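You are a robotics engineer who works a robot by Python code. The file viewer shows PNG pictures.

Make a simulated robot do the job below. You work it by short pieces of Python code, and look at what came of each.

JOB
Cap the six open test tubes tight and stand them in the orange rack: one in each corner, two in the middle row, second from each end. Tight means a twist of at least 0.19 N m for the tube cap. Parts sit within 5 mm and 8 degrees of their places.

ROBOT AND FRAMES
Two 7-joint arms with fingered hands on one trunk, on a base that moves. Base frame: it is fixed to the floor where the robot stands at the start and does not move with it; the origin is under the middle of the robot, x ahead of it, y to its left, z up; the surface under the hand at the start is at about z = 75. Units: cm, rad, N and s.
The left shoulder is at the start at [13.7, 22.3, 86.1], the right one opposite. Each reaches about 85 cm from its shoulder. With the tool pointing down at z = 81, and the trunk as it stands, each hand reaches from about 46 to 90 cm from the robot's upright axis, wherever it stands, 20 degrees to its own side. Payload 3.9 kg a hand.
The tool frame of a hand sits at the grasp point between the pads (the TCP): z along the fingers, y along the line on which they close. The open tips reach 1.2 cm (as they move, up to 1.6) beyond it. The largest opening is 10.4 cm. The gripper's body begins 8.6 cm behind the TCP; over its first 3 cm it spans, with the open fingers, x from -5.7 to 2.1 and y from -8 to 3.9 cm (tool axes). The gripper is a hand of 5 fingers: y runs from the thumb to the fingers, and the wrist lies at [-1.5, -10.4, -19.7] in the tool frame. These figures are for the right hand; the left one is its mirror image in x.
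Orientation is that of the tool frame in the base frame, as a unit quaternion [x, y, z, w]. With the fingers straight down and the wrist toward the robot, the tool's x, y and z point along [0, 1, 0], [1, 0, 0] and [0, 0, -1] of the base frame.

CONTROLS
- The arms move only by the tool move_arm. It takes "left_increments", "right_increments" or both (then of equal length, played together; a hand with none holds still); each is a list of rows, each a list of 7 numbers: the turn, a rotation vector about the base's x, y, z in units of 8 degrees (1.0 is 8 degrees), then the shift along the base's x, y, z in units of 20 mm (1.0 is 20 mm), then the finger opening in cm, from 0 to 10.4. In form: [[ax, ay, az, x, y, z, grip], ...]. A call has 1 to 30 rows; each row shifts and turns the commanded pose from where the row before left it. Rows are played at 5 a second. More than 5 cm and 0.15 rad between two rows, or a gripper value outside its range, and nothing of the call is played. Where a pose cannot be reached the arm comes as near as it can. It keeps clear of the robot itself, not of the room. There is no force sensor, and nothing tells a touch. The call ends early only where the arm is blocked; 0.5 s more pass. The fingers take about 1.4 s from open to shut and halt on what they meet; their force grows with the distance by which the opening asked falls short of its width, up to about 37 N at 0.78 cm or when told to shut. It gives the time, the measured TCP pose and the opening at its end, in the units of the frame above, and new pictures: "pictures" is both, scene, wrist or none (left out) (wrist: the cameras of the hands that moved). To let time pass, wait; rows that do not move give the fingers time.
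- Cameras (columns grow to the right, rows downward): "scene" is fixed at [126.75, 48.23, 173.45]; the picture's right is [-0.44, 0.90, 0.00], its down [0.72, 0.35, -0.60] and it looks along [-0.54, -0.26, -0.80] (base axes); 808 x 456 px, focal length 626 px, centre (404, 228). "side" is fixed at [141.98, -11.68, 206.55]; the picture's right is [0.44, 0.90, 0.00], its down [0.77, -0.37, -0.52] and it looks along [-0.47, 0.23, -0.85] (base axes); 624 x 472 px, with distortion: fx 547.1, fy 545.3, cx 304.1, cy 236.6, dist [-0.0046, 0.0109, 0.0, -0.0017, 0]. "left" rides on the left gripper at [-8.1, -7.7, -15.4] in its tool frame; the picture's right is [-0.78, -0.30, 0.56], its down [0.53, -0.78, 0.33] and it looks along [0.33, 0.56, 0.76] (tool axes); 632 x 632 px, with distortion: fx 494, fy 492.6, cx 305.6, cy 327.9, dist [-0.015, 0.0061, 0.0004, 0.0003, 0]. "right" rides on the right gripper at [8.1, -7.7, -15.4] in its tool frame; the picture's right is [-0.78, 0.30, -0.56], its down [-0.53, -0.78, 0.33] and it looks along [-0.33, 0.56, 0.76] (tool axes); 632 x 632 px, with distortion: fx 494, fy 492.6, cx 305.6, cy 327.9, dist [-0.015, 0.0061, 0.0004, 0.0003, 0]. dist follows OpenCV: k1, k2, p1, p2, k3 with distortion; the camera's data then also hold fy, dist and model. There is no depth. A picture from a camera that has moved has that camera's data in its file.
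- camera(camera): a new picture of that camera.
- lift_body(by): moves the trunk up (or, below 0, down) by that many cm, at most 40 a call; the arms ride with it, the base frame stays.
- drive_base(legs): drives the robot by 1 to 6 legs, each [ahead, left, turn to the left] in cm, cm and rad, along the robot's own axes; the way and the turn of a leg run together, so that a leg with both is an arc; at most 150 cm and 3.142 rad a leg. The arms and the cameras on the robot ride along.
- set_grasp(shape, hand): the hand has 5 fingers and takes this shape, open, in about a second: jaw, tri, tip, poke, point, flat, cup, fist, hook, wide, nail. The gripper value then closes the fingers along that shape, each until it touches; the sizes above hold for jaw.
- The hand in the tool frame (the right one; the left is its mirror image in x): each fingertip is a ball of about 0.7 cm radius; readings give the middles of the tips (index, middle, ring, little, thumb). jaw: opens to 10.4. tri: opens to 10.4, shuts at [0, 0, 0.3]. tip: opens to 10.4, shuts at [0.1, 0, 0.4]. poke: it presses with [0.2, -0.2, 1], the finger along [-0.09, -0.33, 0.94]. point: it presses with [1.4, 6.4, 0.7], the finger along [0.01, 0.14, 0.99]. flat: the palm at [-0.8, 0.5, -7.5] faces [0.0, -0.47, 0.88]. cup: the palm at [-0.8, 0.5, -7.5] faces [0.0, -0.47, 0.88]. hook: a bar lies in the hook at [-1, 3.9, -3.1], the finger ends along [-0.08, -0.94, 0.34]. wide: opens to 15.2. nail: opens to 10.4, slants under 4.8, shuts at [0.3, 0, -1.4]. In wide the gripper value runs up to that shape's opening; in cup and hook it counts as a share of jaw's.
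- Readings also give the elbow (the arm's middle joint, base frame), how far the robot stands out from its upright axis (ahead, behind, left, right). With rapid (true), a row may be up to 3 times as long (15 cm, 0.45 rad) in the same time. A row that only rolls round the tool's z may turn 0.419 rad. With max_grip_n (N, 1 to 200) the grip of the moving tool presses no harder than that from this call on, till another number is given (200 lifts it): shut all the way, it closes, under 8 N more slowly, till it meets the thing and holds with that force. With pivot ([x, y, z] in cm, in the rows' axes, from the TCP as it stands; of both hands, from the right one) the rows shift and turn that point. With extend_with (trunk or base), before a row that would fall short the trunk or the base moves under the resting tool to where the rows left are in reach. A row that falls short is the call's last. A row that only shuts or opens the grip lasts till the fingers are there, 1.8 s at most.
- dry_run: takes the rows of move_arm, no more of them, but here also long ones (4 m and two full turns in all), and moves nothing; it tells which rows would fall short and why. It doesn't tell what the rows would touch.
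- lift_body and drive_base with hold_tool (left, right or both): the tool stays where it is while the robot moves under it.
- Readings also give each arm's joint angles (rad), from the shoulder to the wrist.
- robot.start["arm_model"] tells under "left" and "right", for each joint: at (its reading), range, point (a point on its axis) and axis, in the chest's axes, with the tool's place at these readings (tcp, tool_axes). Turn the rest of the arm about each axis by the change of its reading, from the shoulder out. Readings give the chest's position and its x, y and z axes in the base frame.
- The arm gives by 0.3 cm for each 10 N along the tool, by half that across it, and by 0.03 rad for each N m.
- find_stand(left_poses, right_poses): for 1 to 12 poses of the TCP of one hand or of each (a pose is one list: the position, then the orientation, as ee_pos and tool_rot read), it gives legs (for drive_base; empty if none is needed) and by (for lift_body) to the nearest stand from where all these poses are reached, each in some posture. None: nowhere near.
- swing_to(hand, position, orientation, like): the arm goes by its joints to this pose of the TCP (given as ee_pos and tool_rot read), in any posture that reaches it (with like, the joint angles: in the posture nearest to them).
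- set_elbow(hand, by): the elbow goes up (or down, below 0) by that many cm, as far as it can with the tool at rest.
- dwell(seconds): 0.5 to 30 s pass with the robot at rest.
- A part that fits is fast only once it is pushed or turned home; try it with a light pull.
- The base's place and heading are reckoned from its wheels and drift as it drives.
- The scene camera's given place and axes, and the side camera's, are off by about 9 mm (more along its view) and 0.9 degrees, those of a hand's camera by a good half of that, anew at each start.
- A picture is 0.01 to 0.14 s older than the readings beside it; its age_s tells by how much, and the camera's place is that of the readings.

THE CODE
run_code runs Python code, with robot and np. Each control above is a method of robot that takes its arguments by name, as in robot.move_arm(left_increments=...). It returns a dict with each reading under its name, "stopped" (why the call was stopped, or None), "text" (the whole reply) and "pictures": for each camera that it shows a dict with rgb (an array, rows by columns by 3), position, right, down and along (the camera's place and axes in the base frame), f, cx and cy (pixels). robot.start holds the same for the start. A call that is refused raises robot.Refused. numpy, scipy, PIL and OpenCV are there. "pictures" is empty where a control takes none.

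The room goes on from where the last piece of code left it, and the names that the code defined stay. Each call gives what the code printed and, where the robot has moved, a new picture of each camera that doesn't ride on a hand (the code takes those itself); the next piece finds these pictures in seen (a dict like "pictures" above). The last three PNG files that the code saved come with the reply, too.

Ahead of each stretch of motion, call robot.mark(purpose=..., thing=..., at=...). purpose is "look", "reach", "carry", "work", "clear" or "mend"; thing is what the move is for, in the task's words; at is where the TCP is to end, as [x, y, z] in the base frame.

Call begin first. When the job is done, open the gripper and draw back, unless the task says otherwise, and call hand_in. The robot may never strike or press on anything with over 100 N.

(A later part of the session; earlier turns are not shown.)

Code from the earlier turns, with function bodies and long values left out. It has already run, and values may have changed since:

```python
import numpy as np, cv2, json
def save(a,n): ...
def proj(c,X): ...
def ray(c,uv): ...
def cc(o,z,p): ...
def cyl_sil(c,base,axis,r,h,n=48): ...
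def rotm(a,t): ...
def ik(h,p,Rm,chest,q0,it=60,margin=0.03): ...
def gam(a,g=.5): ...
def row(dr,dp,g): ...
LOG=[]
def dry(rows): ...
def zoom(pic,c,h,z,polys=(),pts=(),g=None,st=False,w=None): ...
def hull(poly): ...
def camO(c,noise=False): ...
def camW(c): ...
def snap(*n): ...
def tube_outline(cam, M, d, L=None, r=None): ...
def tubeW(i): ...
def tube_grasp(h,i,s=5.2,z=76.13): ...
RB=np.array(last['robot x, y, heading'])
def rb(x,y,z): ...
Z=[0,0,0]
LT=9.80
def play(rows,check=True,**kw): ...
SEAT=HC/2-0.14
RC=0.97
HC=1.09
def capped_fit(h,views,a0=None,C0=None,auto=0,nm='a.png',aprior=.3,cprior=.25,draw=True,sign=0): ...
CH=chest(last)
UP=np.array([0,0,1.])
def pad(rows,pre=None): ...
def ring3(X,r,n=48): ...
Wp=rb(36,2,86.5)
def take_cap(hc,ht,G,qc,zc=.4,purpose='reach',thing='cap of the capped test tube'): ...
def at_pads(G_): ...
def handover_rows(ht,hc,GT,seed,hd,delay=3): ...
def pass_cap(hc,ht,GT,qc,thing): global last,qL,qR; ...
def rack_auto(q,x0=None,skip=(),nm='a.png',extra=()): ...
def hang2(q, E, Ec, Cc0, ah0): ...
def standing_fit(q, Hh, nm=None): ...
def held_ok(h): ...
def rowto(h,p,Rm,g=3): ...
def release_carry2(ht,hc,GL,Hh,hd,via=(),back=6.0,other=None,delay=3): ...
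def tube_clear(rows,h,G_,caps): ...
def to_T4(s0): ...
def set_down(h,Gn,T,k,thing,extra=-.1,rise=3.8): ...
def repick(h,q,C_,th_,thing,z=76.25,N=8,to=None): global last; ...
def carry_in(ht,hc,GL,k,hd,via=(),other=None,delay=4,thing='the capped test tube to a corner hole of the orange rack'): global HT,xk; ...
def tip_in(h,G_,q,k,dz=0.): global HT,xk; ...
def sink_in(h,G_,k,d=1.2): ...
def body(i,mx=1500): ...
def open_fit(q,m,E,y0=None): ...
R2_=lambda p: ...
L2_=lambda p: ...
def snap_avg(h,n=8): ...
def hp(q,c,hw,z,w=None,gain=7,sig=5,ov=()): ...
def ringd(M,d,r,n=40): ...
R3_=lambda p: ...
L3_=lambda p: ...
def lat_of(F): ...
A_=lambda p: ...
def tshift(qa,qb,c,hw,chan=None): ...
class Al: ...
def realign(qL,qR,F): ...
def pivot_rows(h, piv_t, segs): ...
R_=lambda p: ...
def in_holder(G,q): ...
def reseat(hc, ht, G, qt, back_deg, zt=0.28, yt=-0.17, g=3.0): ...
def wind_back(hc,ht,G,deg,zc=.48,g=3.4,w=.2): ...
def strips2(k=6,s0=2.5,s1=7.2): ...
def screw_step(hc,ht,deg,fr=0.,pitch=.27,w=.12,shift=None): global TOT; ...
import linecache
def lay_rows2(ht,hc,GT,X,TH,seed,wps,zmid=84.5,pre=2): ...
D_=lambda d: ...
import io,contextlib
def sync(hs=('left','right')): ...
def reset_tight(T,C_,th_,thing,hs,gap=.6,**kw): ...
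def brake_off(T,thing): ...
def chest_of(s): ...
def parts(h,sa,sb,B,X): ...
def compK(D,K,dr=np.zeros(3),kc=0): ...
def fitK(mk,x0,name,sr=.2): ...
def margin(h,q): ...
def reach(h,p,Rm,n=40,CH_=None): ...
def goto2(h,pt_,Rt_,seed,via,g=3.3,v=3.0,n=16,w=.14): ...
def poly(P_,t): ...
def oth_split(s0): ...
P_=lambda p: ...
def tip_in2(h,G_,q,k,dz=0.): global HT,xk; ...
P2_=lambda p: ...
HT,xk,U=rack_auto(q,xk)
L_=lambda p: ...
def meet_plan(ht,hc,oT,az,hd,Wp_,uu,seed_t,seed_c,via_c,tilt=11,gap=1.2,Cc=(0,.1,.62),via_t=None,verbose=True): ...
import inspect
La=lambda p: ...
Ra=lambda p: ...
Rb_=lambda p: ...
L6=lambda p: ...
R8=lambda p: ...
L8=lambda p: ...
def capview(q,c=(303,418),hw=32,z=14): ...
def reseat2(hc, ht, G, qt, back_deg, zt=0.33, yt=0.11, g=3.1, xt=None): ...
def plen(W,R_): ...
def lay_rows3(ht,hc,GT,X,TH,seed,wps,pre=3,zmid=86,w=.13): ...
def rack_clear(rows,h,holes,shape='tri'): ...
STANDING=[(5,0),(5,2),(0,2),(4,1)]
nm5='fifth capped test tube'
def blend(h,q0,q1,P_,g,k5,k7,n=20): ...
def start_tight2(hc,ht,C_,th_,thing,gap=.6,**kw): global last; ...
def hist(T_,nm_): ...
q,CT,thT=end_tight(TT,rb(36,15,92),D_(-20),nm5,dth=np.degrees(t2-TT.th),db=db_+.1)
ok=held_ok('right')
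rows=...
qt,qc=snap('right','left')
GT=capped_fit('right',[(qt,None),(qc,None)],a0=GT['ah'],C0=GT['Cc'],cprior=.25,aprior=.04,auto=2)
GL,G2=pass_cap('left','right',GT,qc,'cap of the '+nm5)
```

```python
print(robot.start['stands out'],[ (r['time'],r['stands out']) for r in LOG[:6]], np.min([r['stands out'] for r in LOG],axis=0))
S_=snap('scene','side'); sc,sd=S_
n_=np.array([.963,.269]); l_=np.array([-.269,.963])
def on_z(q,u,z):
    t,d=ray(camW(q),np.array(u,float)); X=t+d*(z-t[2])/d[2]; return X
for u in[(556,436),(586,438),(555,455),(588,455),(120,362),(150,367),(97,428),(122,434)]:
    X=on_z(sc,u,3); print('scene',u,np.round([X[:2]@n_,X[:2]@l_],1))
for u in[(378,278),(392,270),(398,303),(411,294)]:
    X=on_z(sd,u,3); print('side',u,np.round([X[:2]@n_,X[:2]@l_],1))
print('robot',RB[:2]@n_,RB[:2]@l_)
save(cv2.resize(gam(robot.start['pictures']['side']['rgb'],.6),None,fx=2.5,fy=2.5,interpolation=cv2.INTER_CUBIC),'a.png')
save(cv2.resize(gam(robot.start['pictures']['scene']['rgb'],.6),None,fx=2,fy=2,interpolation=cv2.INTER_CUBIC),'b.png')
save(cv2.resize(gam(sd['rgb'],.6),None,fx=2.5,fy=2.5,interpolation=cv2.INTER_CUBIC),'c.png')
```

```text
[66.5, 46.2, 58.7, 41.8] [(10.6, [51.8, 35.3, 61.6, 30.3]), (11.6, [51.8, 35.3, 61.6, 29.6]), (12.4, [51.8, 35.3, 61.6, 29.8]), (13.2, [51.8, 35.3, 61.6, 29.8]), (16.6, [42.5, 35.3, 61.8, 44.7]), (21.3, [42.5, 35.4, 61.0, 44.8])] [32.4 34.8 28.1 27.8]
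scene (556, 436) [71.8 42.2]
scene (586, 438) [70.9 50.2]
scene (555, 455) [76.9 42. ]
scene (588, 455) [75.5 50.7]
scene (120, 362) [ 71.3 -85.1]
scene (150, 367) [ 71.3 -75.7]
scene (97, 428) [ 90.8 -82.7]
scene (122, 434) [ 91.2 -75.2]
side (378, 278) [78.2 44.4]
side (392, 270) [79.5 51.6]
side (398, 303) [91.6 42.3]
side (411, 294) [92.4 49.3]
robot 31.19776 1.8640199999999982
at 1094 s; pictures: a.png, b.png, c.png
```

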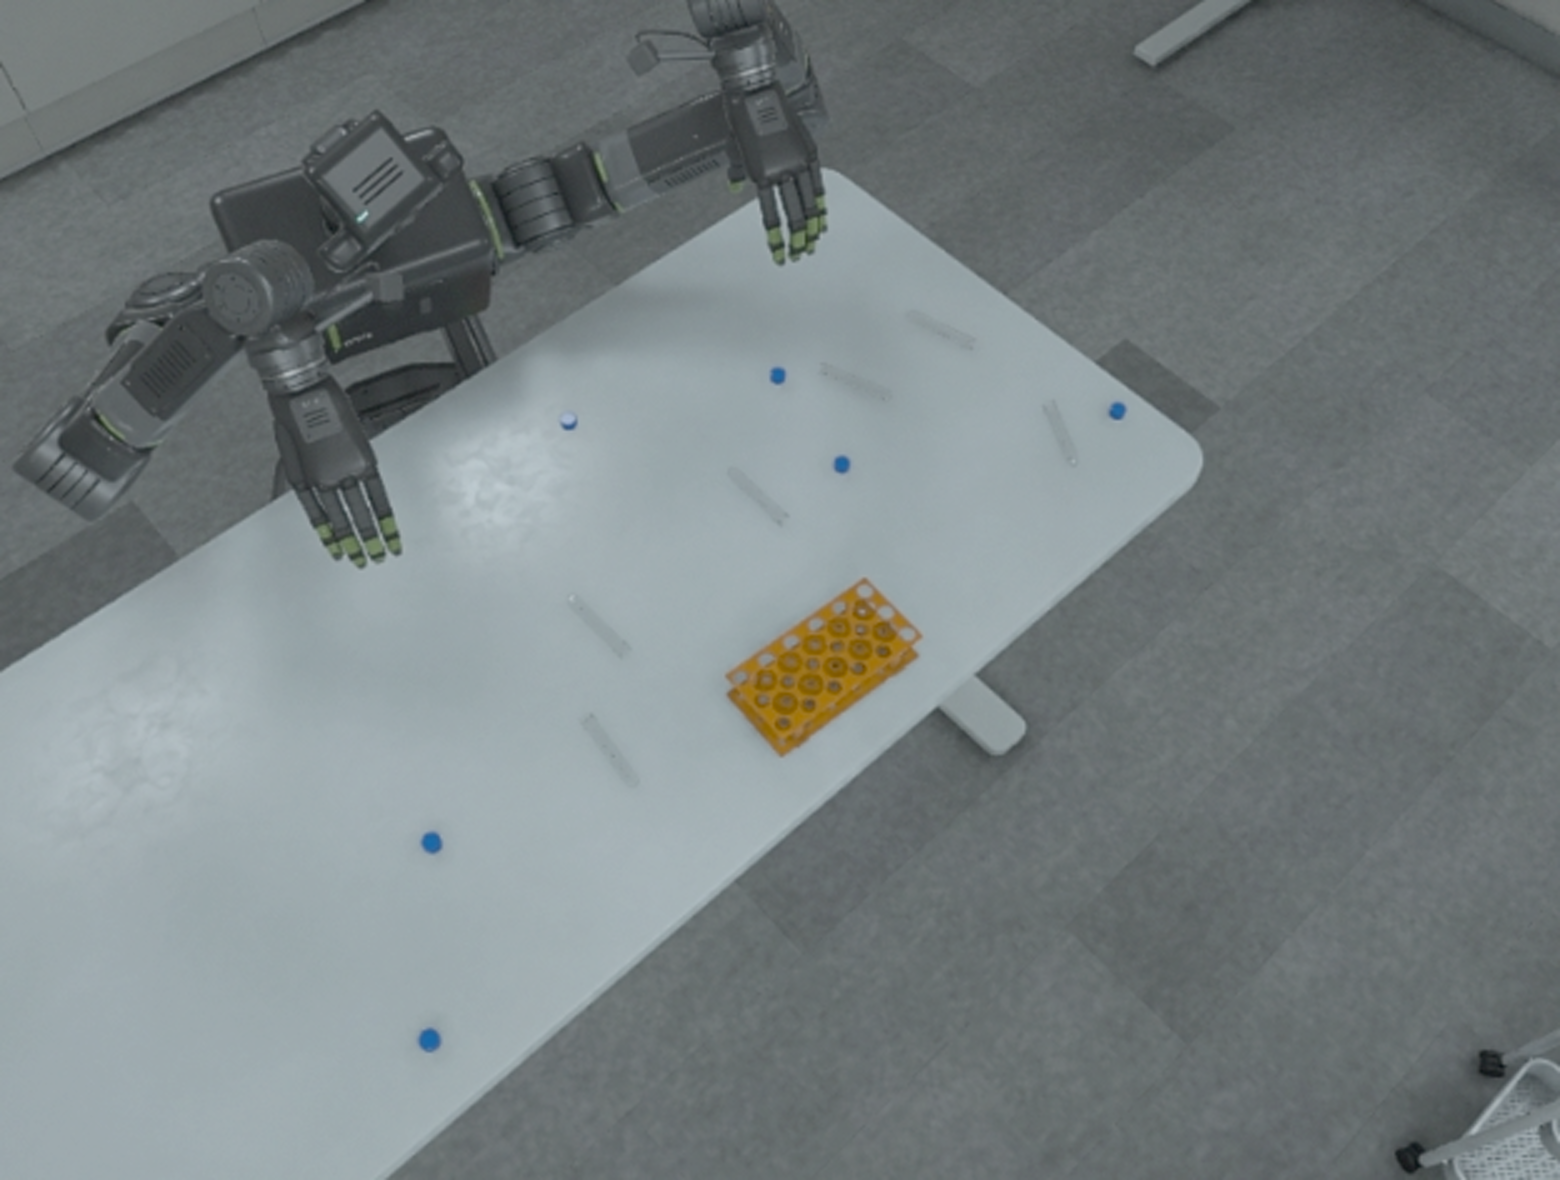

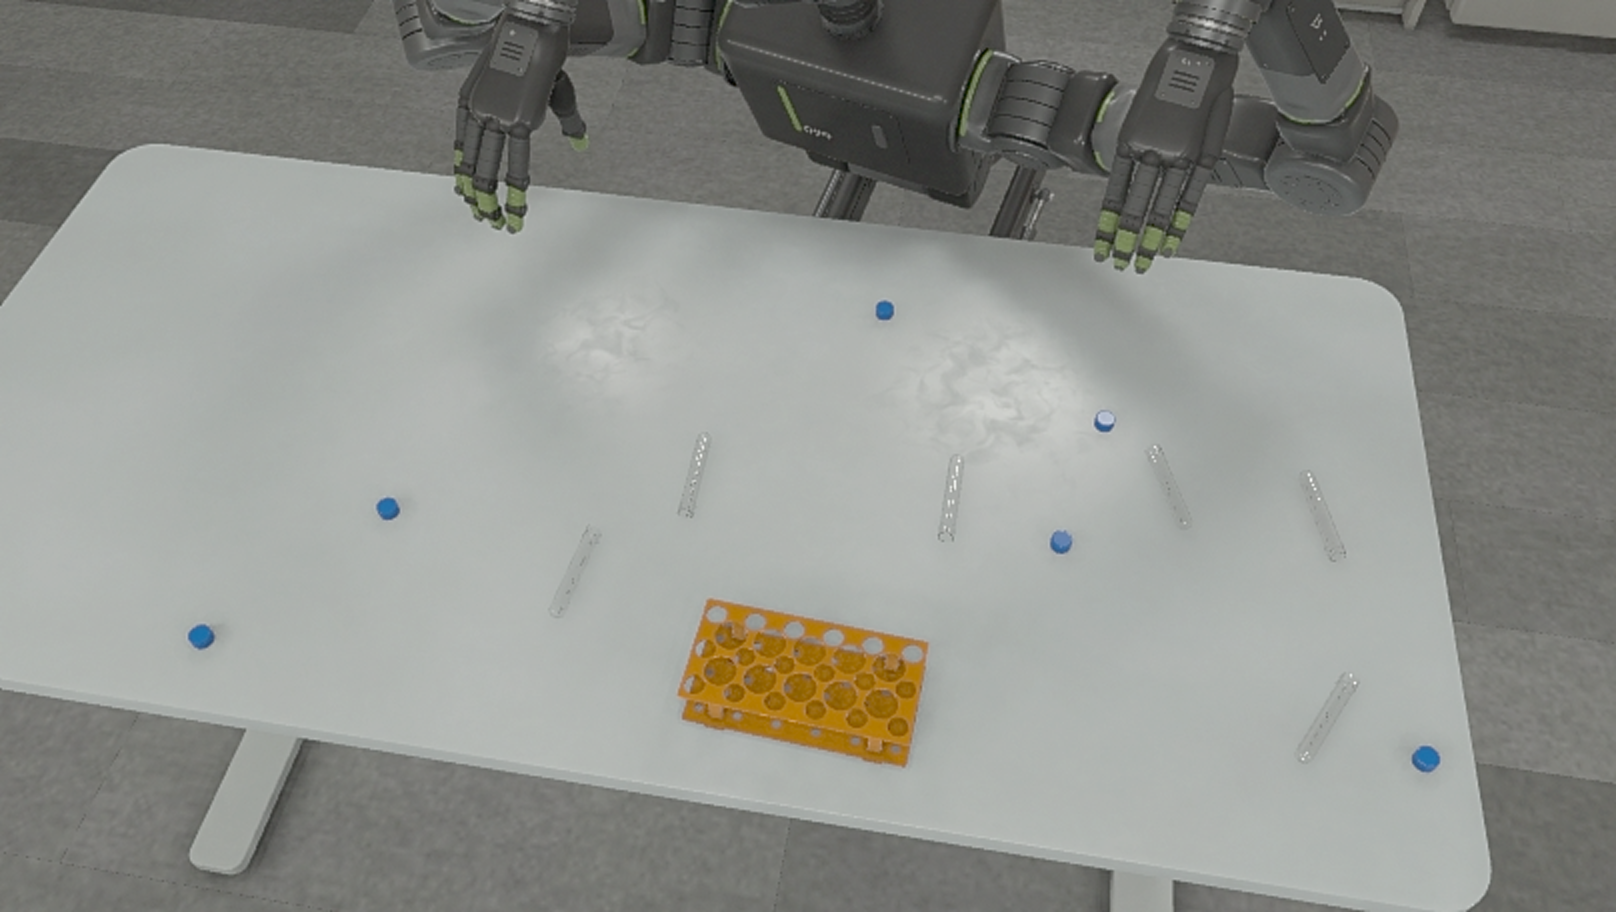

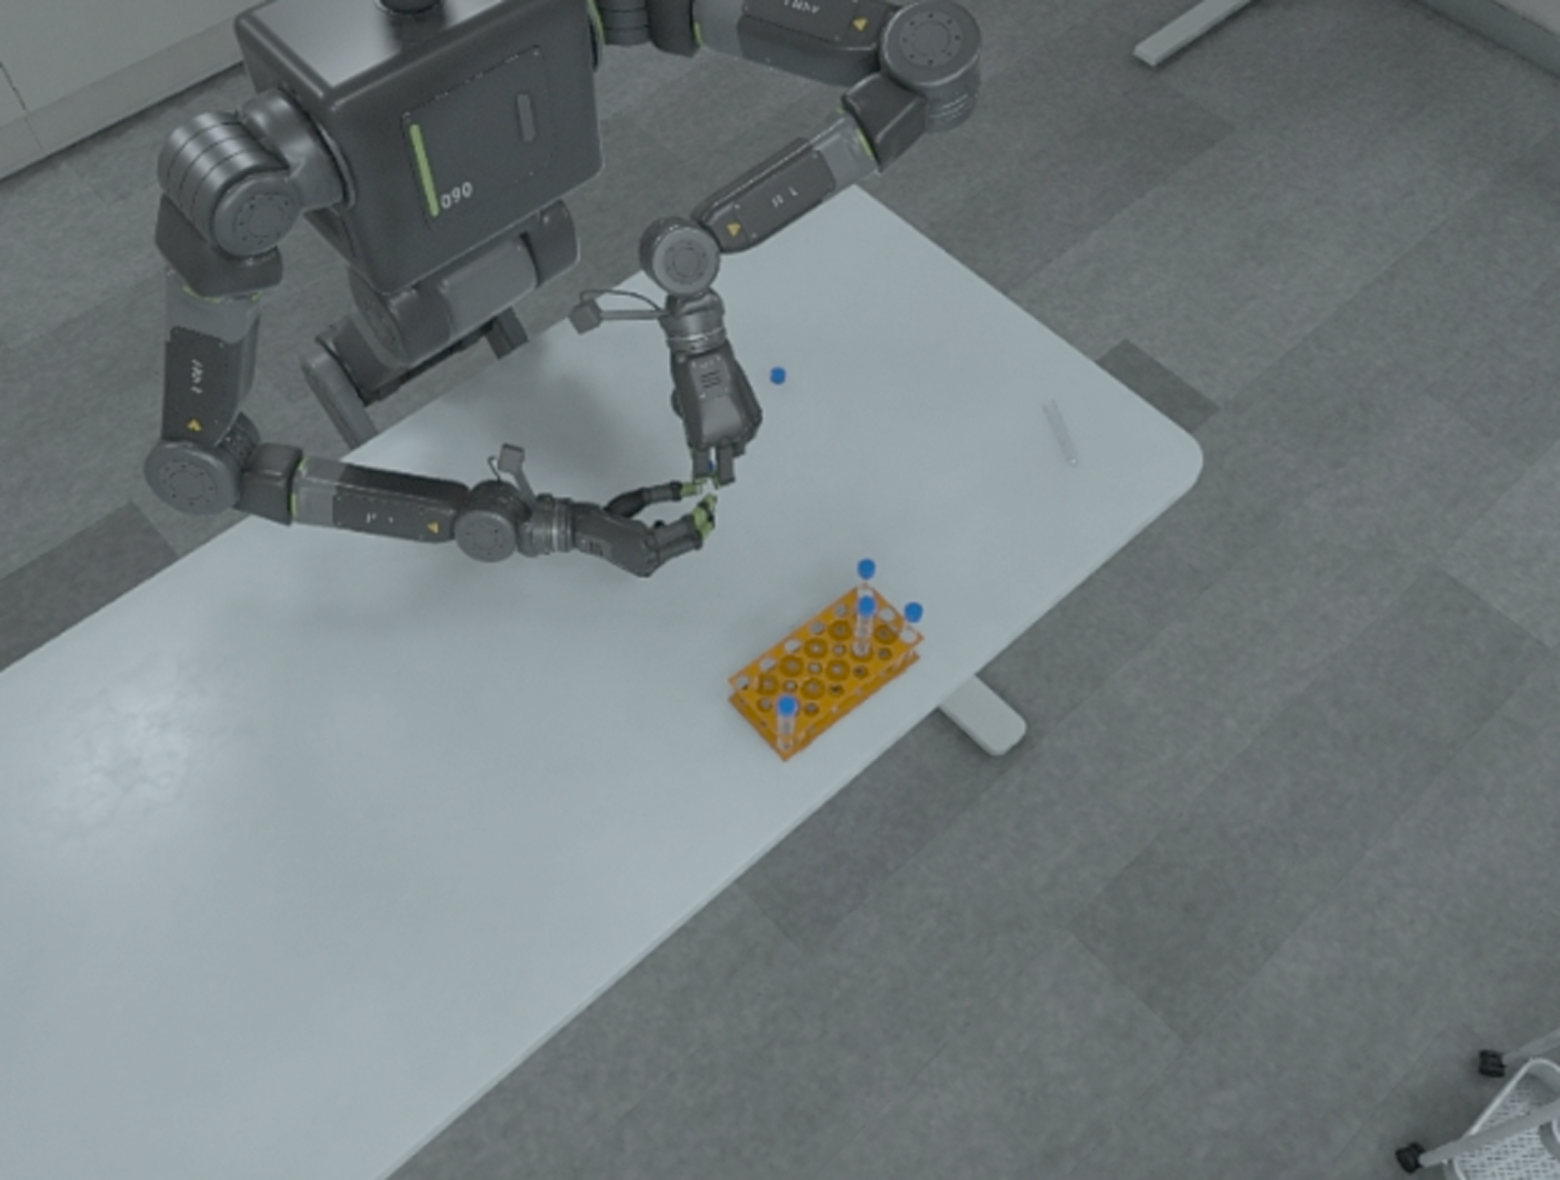

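```python
p5,R5=tube_grasp('left',5); print(p5,np.degrees(np.arctan2(R5[1,1],R5[0,1])-RB[2]),tubeW(5))
Rz=rotm(UP,RB[2]); C1w=np.array([43.9,41.1,76.18]); print(Rz.T@(p5-np.r_[RB[:2],0]),Rz.T@(C1w-np.r_[RB[:2],0]))
for ah_,lf in((0,0),(0,5),(0,7),(0,9),(2,5),(2,7),(2,9)):
    CH_=(CH[0]+Rz@[ah_,lf,0],CH[1]); o=[]
    for dh in(0,8):
        q_,ok=ik('left',p5,rotm(UP,np.radians(dh))@R5,CH_,[1.1,.2,-1.6,.6,-1.3,1.5,1.2],it=150); o.append('%s %s'%(ok,np.round(q_,2)))
    print(ah_,lf,o)
CH_=(CH[0]+Rz@[0,8,0],CH[1])
for hd in(120,90,60,30,0,-30):
    qs=reach('right',C1w,D_(hd),n=40,CH_=CH_); A_=[q_ for q_ in qs if q_[5]>0 and q_[6]<0]; N_=[q_ for q_ in qs if q_[5]<0 or q_[6]>0]
    print(hd,'A',[np.round(q_,2).tolist() for q_ in A_[:2]],'other',[np.round(q_,2).tolist() for q_ in N_[:1]])
for hd in(-40,-20,0):
    qs=reach('left',np.r_[HT((0,0))[:2],85.3],D_(hd),n=20,CH_=CH_); print('hole',hd,[np.round(q_,2).tolist() for q_ in qs[:2]])
```

```text
[67.36 67.54 76.13] -118.4627871803829 (array([62.26, 68.63, 75.86]), array([-0.97,  0.23,  0.  ]))
[51.19 45.81 76.13] [21.76 26.23 76.18]
0 0 ['False [ 1.2   0.69 -1.71  0.46 -0.91  1.47  0.69]', 'False [ 1.16  0.7  -1.59  0.44 -0.94  1.45  0.79]']
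0 5 ['False [ 1.15  0.53 -1.4   0.26 -1.18  1.59  0.69]', 'False [ 1.14  0.53 -1.37  0.23 -1.15  1.56  0.78]']
0 7 ['False [ 1.15  0.49 -1.4   0.22 -1.18  1.6   0.7 ]', 'False [ 1.14  0.5  -1.39  0.21 -1.13  1.56  0.8 ]']
0 9 ['False [ 1.15  0.45 -1.42  0.21 -1.16  1.59  0.72]', 'False [ 1.14  0.46 -1.4   0.19 -1.12  1.56  0.81]']
2 5 ['False [ 1.14  0.52 -1.42  0.21 -1.16  1.62  0.66]', 'False [ 1.14  0.47 -1.41  0.08 -1.12  1.61  0.7 ]']
2 7 ['False [ 1.15  0.45 -1.44  0.13 -1.15  1.64  0.65]', 'False [ 1.13  0.47 -1.41  0.13 -1.11  1.61  0.75]']
2 9 ['False [ 1.15  0.42 -1.44  0.13 -1.14  1.64  0.67]', 'False [ 1.13  0.44 -1.41  0.13 -1.1   1.61  0.77]']
120 A [] other [[0.72, -0.01, -1.43, 1.51, 1.12, -1.12, -0.75]]
90 A [[1.19, -0.04, -2.04, 1.7, -2.42, 0.63, -2.55], [1.07, 0.01, -1.92, 1.7, -2.4, 0.72, -2.72]] other [[0.72, 0.07, -1.56, 1.7, 0.69, -0.98, 0.04]]
60 A [[1.44, -0.32, -2.35, 1.78, -2.76, 0.86, -1.35], [1.12, -0.08, -2.05, 1.78, -2.79, 1.02, -1.85]] other [[0.63, 0.05, -1.6, 1.78, 0.21, -1.18, 0.71]]
30 A [[-0.11, -0.21, -1.08, 1.74, 2.62, 1.28, -2.64], [1.18, -0.29, -2.18, 1.74, -2.72, 1.36, -1.23]] other [[0.54, -0.06, -1.63, 1.74, -0.07, -1.5, 1.19]]
0 A [[0.25, -0.22, -1.45, 1.57, 2.7, 1.73, -1.77], [0.26, -0.22, -1.46, 1.58, 2.71, 1.74, -1.76]] other [[0.37, -0.22, -1.55, 1.58, -0.31, -1.78, 1.49]]
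-30 A [] other []
hole -40 [[1.27, -0.03, -1.62, 1.1, 0.94, -0.83, 0.62], [1.19, -0.03, -1.48, 1.1, -2.29, 0.9, -2.59]]
hole -20 [[1.2, -0.08, -1.53, 1.12, 0.65, -1.08, 1.02], [1.09, -0.1, -1.35, 1.12, 0.52, -1.14, 0.91]]
hole 0 [[1.37, -0.2, -1.81, 1.03, -2.33, 1.16, -1.64], [1.45, -0.23, -1.95, 1.03, -2.21, 1.1, -1.58]]
at 1094 s; pictures: none, as the robot has not moved
```

```python
R5r=rotm(UP,np.pi)@R5
for dh in(0,-6):
    qs=reach('left',p5,rotm(UP,np.radians(dh))@R5r,n=40); print(dh,[np.round(q_,2).tolist() for q_ in qs if q_[5]<0][:3])
pwR=rb(36,-25,87); RwR=D_(10)
oth=goto2('right',pwR,RwR,[1.3,.8,-2.1,2.,.2,-1.0,1.5],[rb(35,-15,87.5)],g=4.2,w=.14)
for hd in(10,20):
    rows,tl=release_carry2('right','left',GL,HT((1,1)),hd,via=[np.array([74,21.5,91.8])],other=oth,delay=4); print(hd,tube_clear(rows,'left',GL,[HT(k) for k in STANDING]))
    rr_={'left':rows['left']+[row(Z,-UP*2.7,0)]*2}; print(dry(pad({**rr_,'right':rows['right']}))[:200])
```

```text
0 [[1.11, 0.9, -1.65, 1.3, 0.67, -1.14, 1.86], [1.11, 0.9, -1.64, 1.3, 0.67, -1.15, 1.86], [1.11, 0.9, -1.64, 1.3, 0.66, -1.15, 1.86]]
-6 [[0.96, 0.93, -1.42, 1.33, 0.57, -1.13, 1.71], [0.96, 0.93, -1.41, 1.33, 0.57, -1.13, 1.7], [0.62, 0.82, -0.82, 1.33, 0.35, -1.25, 1.45]]
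[-0.14  0.62 -0.62  1.87 -0.06  0.21  1.92] [ 1.55  1.26 -2.12  2.32  0.45 -0.91  1.36] True
low [80.9 82.3 84.8 85.3 85.7]
[[-0.14  0.62 -0.62  1.87 -0.06  0.21  1.92  1.  ]
 [ 0.27  1.08 -0.99  2.08 -0.1  -0.09  1.95  1.  ]
 [ 0.95  1.32 -1.56  2.3   0.34 -0.6   1.46  1.  ]]
18 11 every row is in reach [ 1.9  3.6  4.6  4.8  5.4  6.6  7.7  9.1 10.3 11.9 12.4 13.4 14.4 15.  15.3 15.4 15.5] [ 1.53  0.05 -1.84  1.27  0.92 -1.27  1.58  1.  ]
10 [17.9 17.9 17.9 17.9 17.9 17.  15.4 13.9 12.7 11.7 10.3  9.2  7.3  5.2  3.8  3.1  3.1  3.1  3.1]
every row is in reach
[-0.14  0.62 -0.62  1.87 -0.06  0.21  1.92] [ 1.55  1.26 -2.12  2.32  0.45 -0.91  1.36] True
low [80.9 82.3 84.8 85.3 85.7]
[[-0.14  0.62 -0.62  1.87 -0.06  0.21  1.92  1.  ]
 [ 0.27  1.08 -0.99  2.08 -0.1  -0.09  1.95  1.  ]
 [ 0.95  1.32 -1.56  2.3   0.34 -0.6   1.46  1.  ]]
18 12 every row is in reach [ 1.9  3.6  4.6  4.9  5.4  6.5  7.6  8.7  9.9 11.3 12.2 13.2 14.4 15.4 16.  16.1 16.2] [ 1.52 -0.01 -1.82  1.19  0.93 -1.38  1.69  1.  ]
20 [17.9 17.9 17.9 17.9 17.9 17.1 15.6 14.3 13.1 12.1 11.   9.9  8.9  6.9  5.   3.7  3.1  3.1  3.1]
every row is in reach
at 1094 s; pictures: scene, side
```

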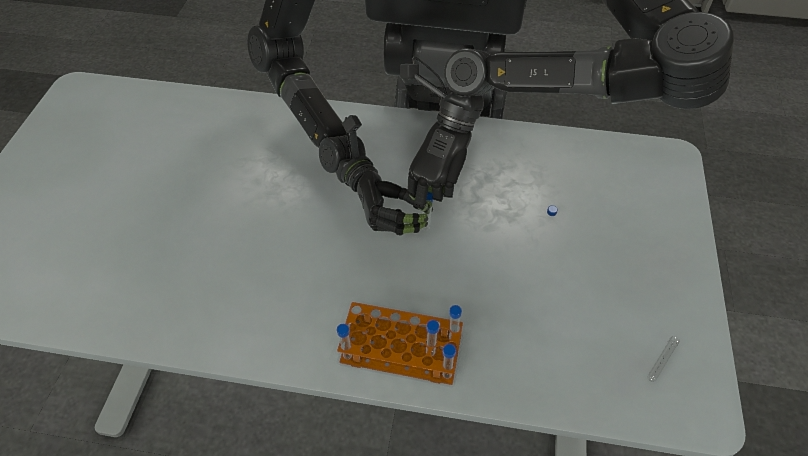

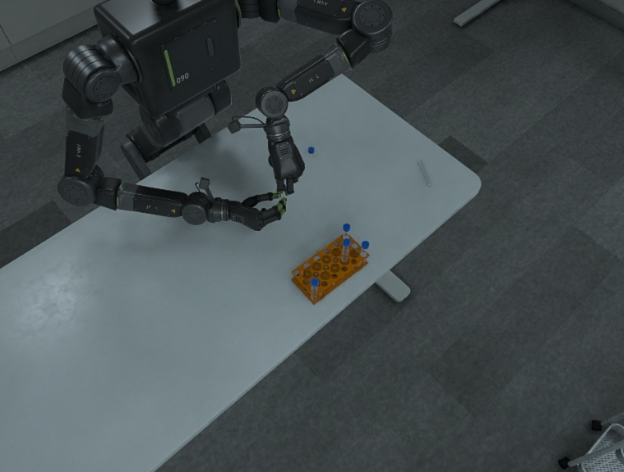

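```python
with contextlib.redirect_stdout(io.StringIO()) as o_:
    q,G=carry_in('right','left',GL,(1,1),10,via=[np.array([74,21.5,91.8])],other=oth,thing='fifth capped test tube to the middle row of the orange rack, second hole from the right end')
print('\n'.join(l for l in o_.getvalue().split('\n') if not l.startswith((' [','[['))))
q=snap_avg('left',6); save(zoom(q,(350,430),55,10,g=.6,w=90),'c.png')
```

```text
right err [-0.02  0.05  0.08] [-0. -0.  0.]
[-0.14  0.62 -0.62  1.87 -0.06  0.21  1.92] [ 1.55  1.26 -2.12  2.32  0.45 -0.91  1.36] True
low [80.9 82.3 84.8 85.3 85.7]
18 11 every row is in reach [ 1.9  3.6  4.6  4.8  5.4  6.6  7.7  9.1 10.3 11.9 12.4 13.4 14.4 15.  15.3 15.4 15.5] [ 1.53  0.05 -1.84  1.27  0.92 -1.27  1.58  1.  ]
   right err [ 0.14 -0.12 -0.14] [ 0. -0.  0.]
   left err [-0.02 -0.02 -0.19] [ 0.  0. -0.]
   left w 1.19 I [-0.9, 1.05, 0.42] M [0.84, 1.25, 0.31] T [0.01, -1.39, 0.3]
rack [ 0.37  0.04 -0.24  0.01  0.87] n 363 median px 0.60
cap in hand [0.21 0.15 0.44] axis in hand [-0.02 -0.05  1.  ] sd [0.04 0.05 0.08 0.03 0.03] 
  C [85.08 21.67 90.22] a [0.05 0.01 1.  ] (2.7 deg off vertical) bottom [84.65 21.55 80.83] off [-0.26] cost 6.1/50
bottom - hole [-0.51 -0.12  1.33]
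at 1100 s; pictures: scene, side, b.png, a.png, c.png
```

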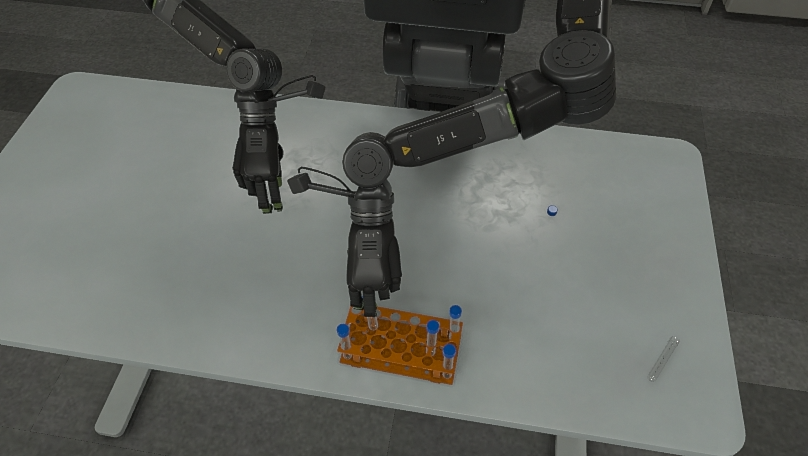

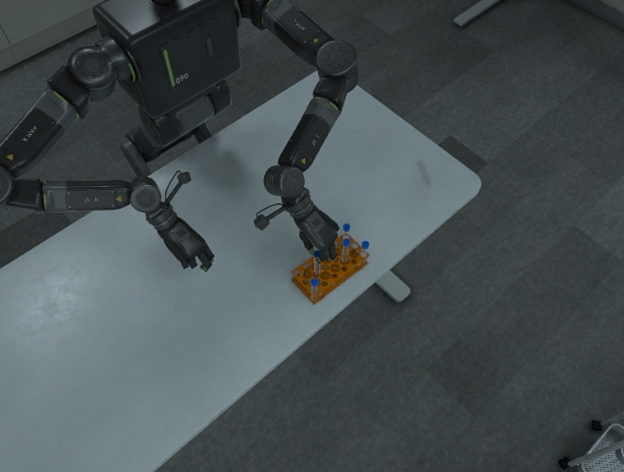

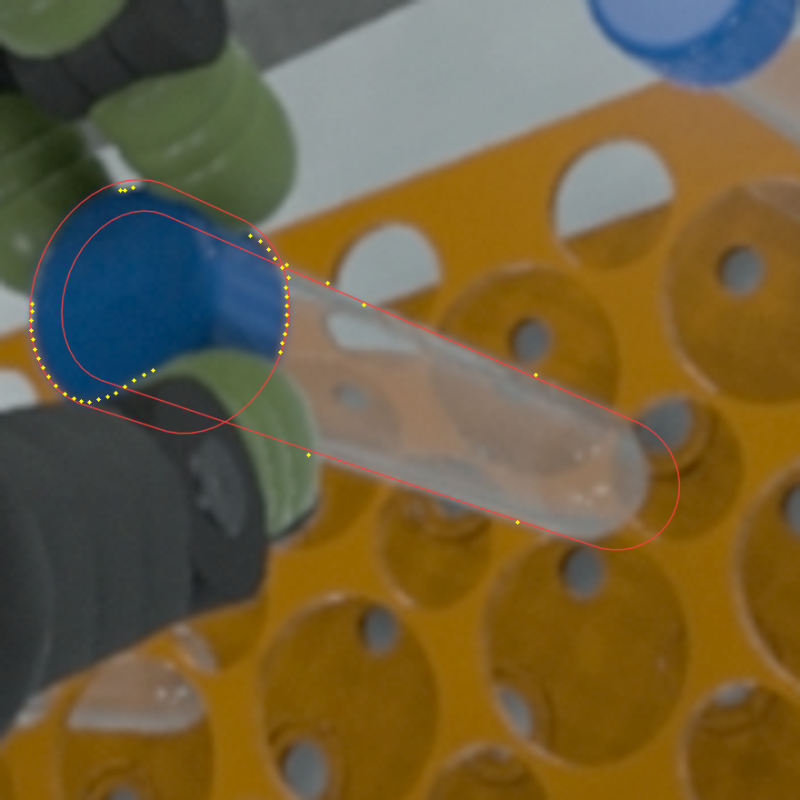

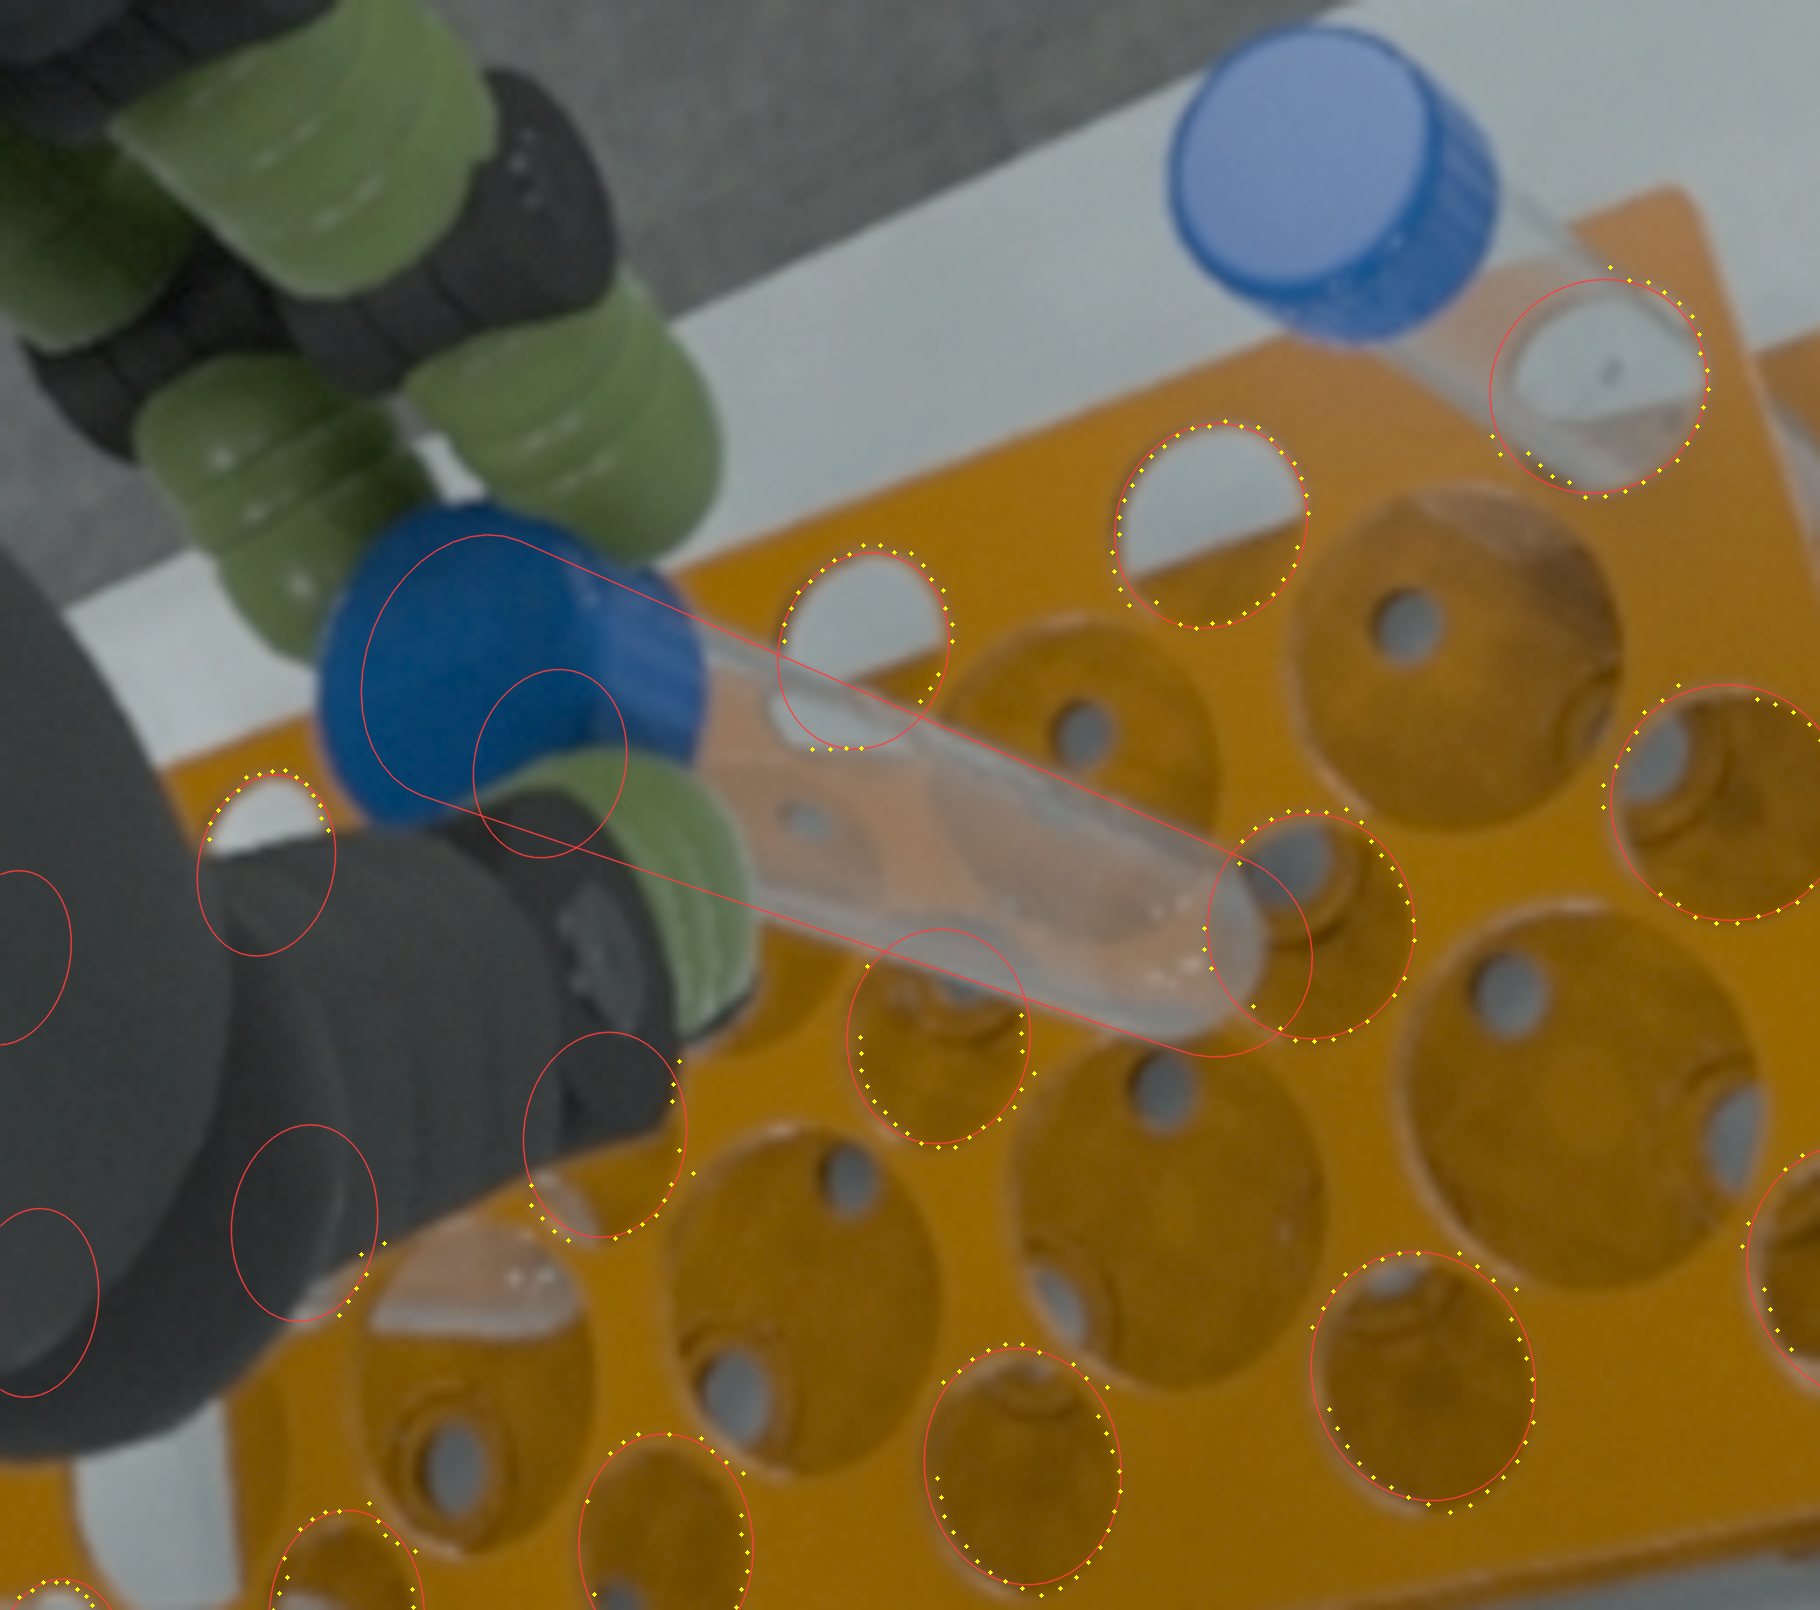

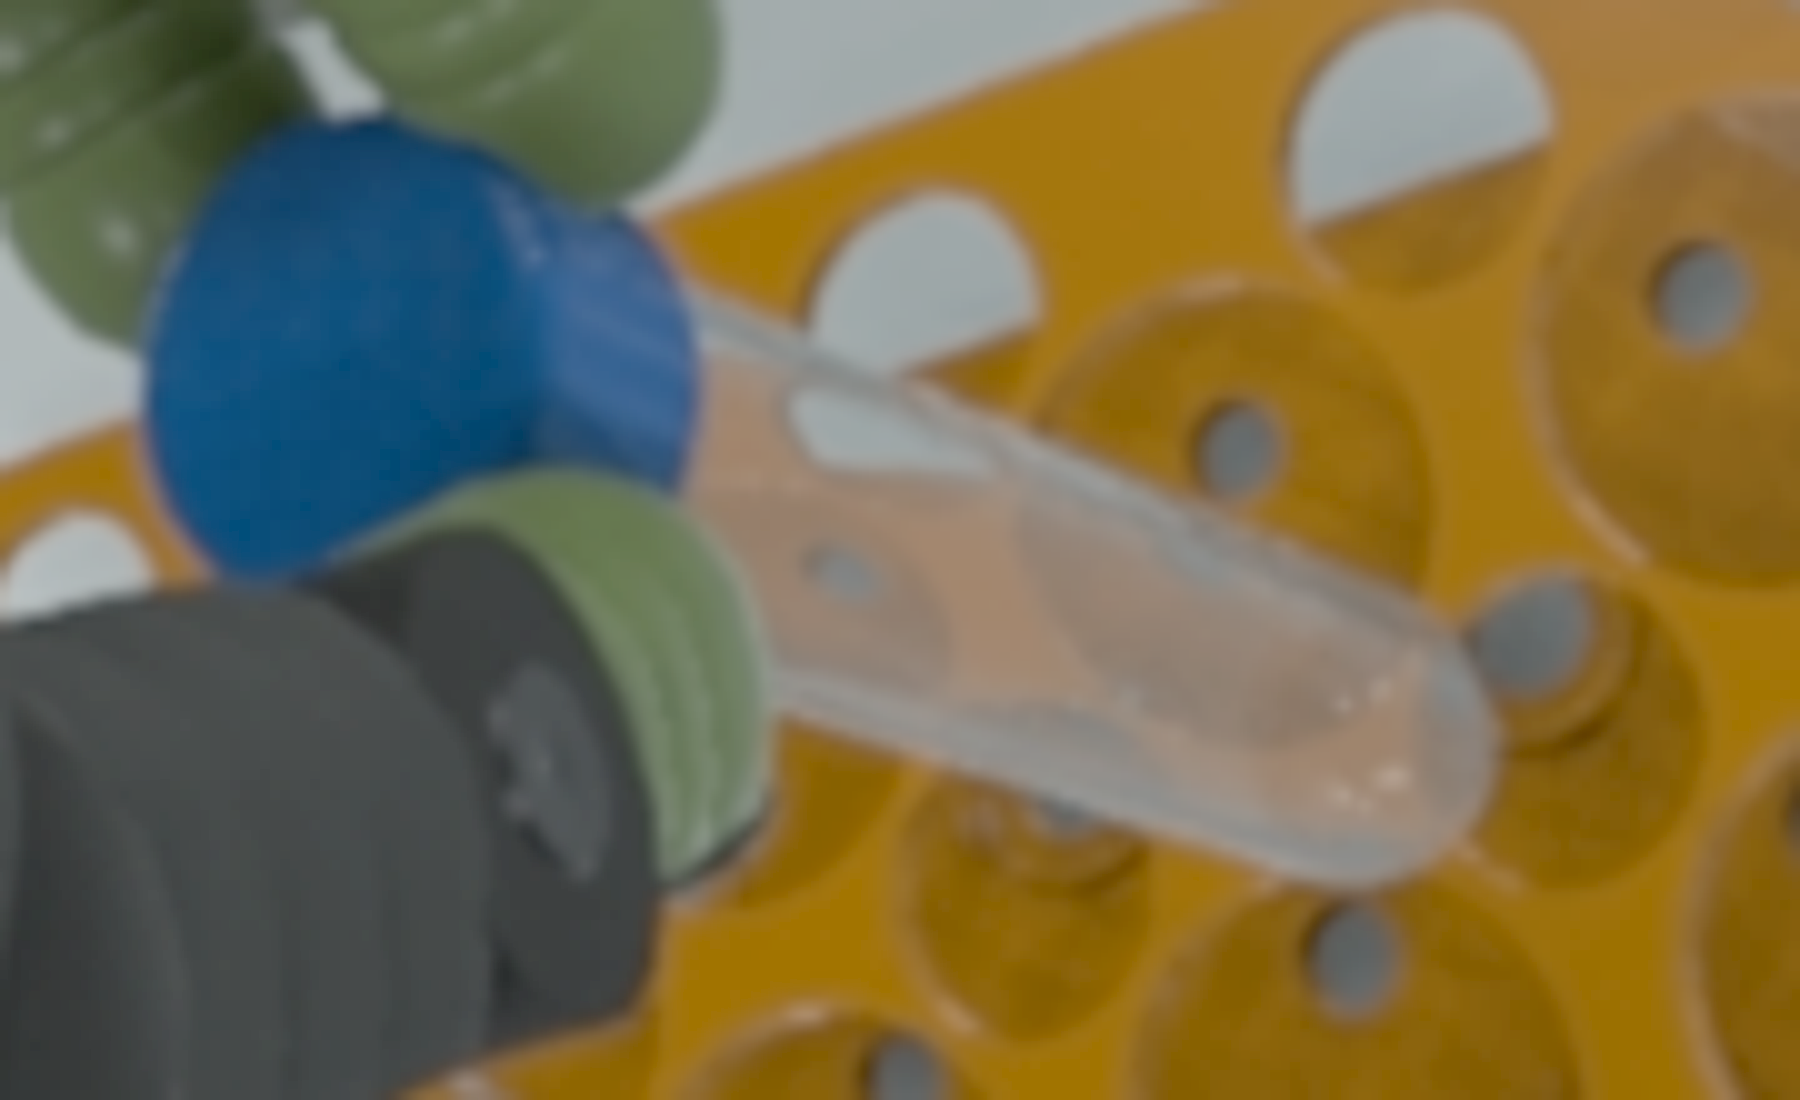

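```python
P_=lambda p:cc((260,375),10,p)
Ec=[P_(p) for p in[(143,400),(155,310),(195,215),(260,145),(370,116),(630,213),(680,275),(703,365),(690,480),(165,490),(220,570)]]
E=[P_(p) for p in[(720,288),(950,390),(1200,502),(1400,598),(1465,655),(1500,740),(1478,825),(1420,875),(1340,888),(1200,850),(1000,785),(800,718)]]
G=hang2(q,E,Ec,np.array([.15,.17,.45]),GL['ah']); HT,xk,U=rack_auto(q,xk); print('bottom - hole',np.round(G['B']-HT((1,1)),2),HT((1,1)))
cam=camO(q); save(zoom(q,(350,430),55,10,[proj(cam,ring3(HT((1,1)),.87)),tube_outline(cam,G['C']+G['a']*SEAT,G['a'],L=LT)[0],hull(cyl_sil(cam,G['C']-G['a']*HC/2,G['a'],RC,HC))],E+Ec,g=.6,w=90),'a.png')
```

```text
cap in hand [0.22 0.14 0.49] axis [ 0.03 -0.03  1.  ] bottom [84.79 21.97 80.78] rms 0.80
rack [ 0.37  0.06 -0.27  0.01  0.88] n 361 median px 0.58
bottom - hole [-0.37  0.28  1.31] [85.16 21.7  79.47]
at 1100 s; pictures: a.png
```

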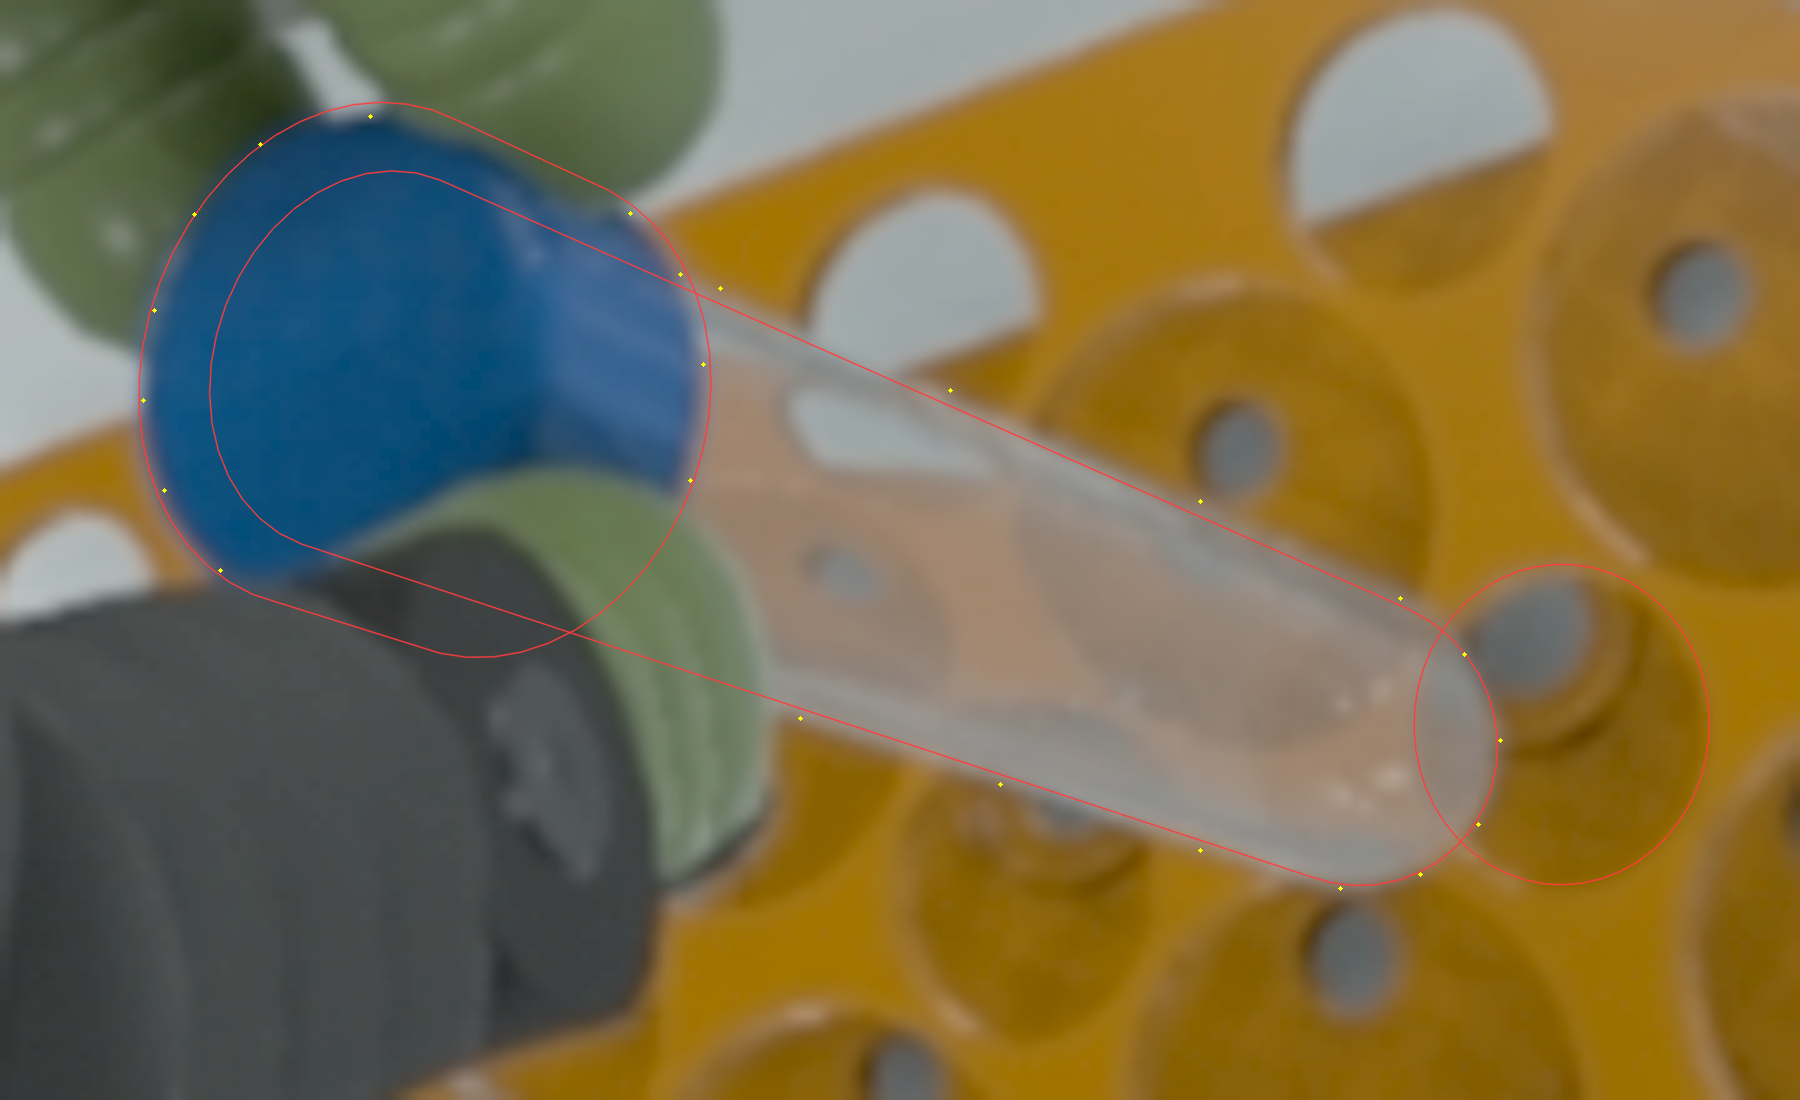

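```python
q,G=tip_in2('left',G,q,(1,1)); c_=proj(camO(q),HT((1,1)))[0]-[25,10]; o_=(round(c_[0])-75,round(c_[1])-50); print(o_,HT((1,1)))
```

```text
left err [-0.09  0.06  0.05] [-0.  0. -0.]
rack [ 0.39 -0.09 -0.26  0.01  0.88] n 339 median px 0.63
bottom - hole [-0.04  0.1   0.12] axis [0. 0. 1.]
(304, 391) [85.18 21.55 79.48]
at 1102 s; pictures: scene, side, a.png
```

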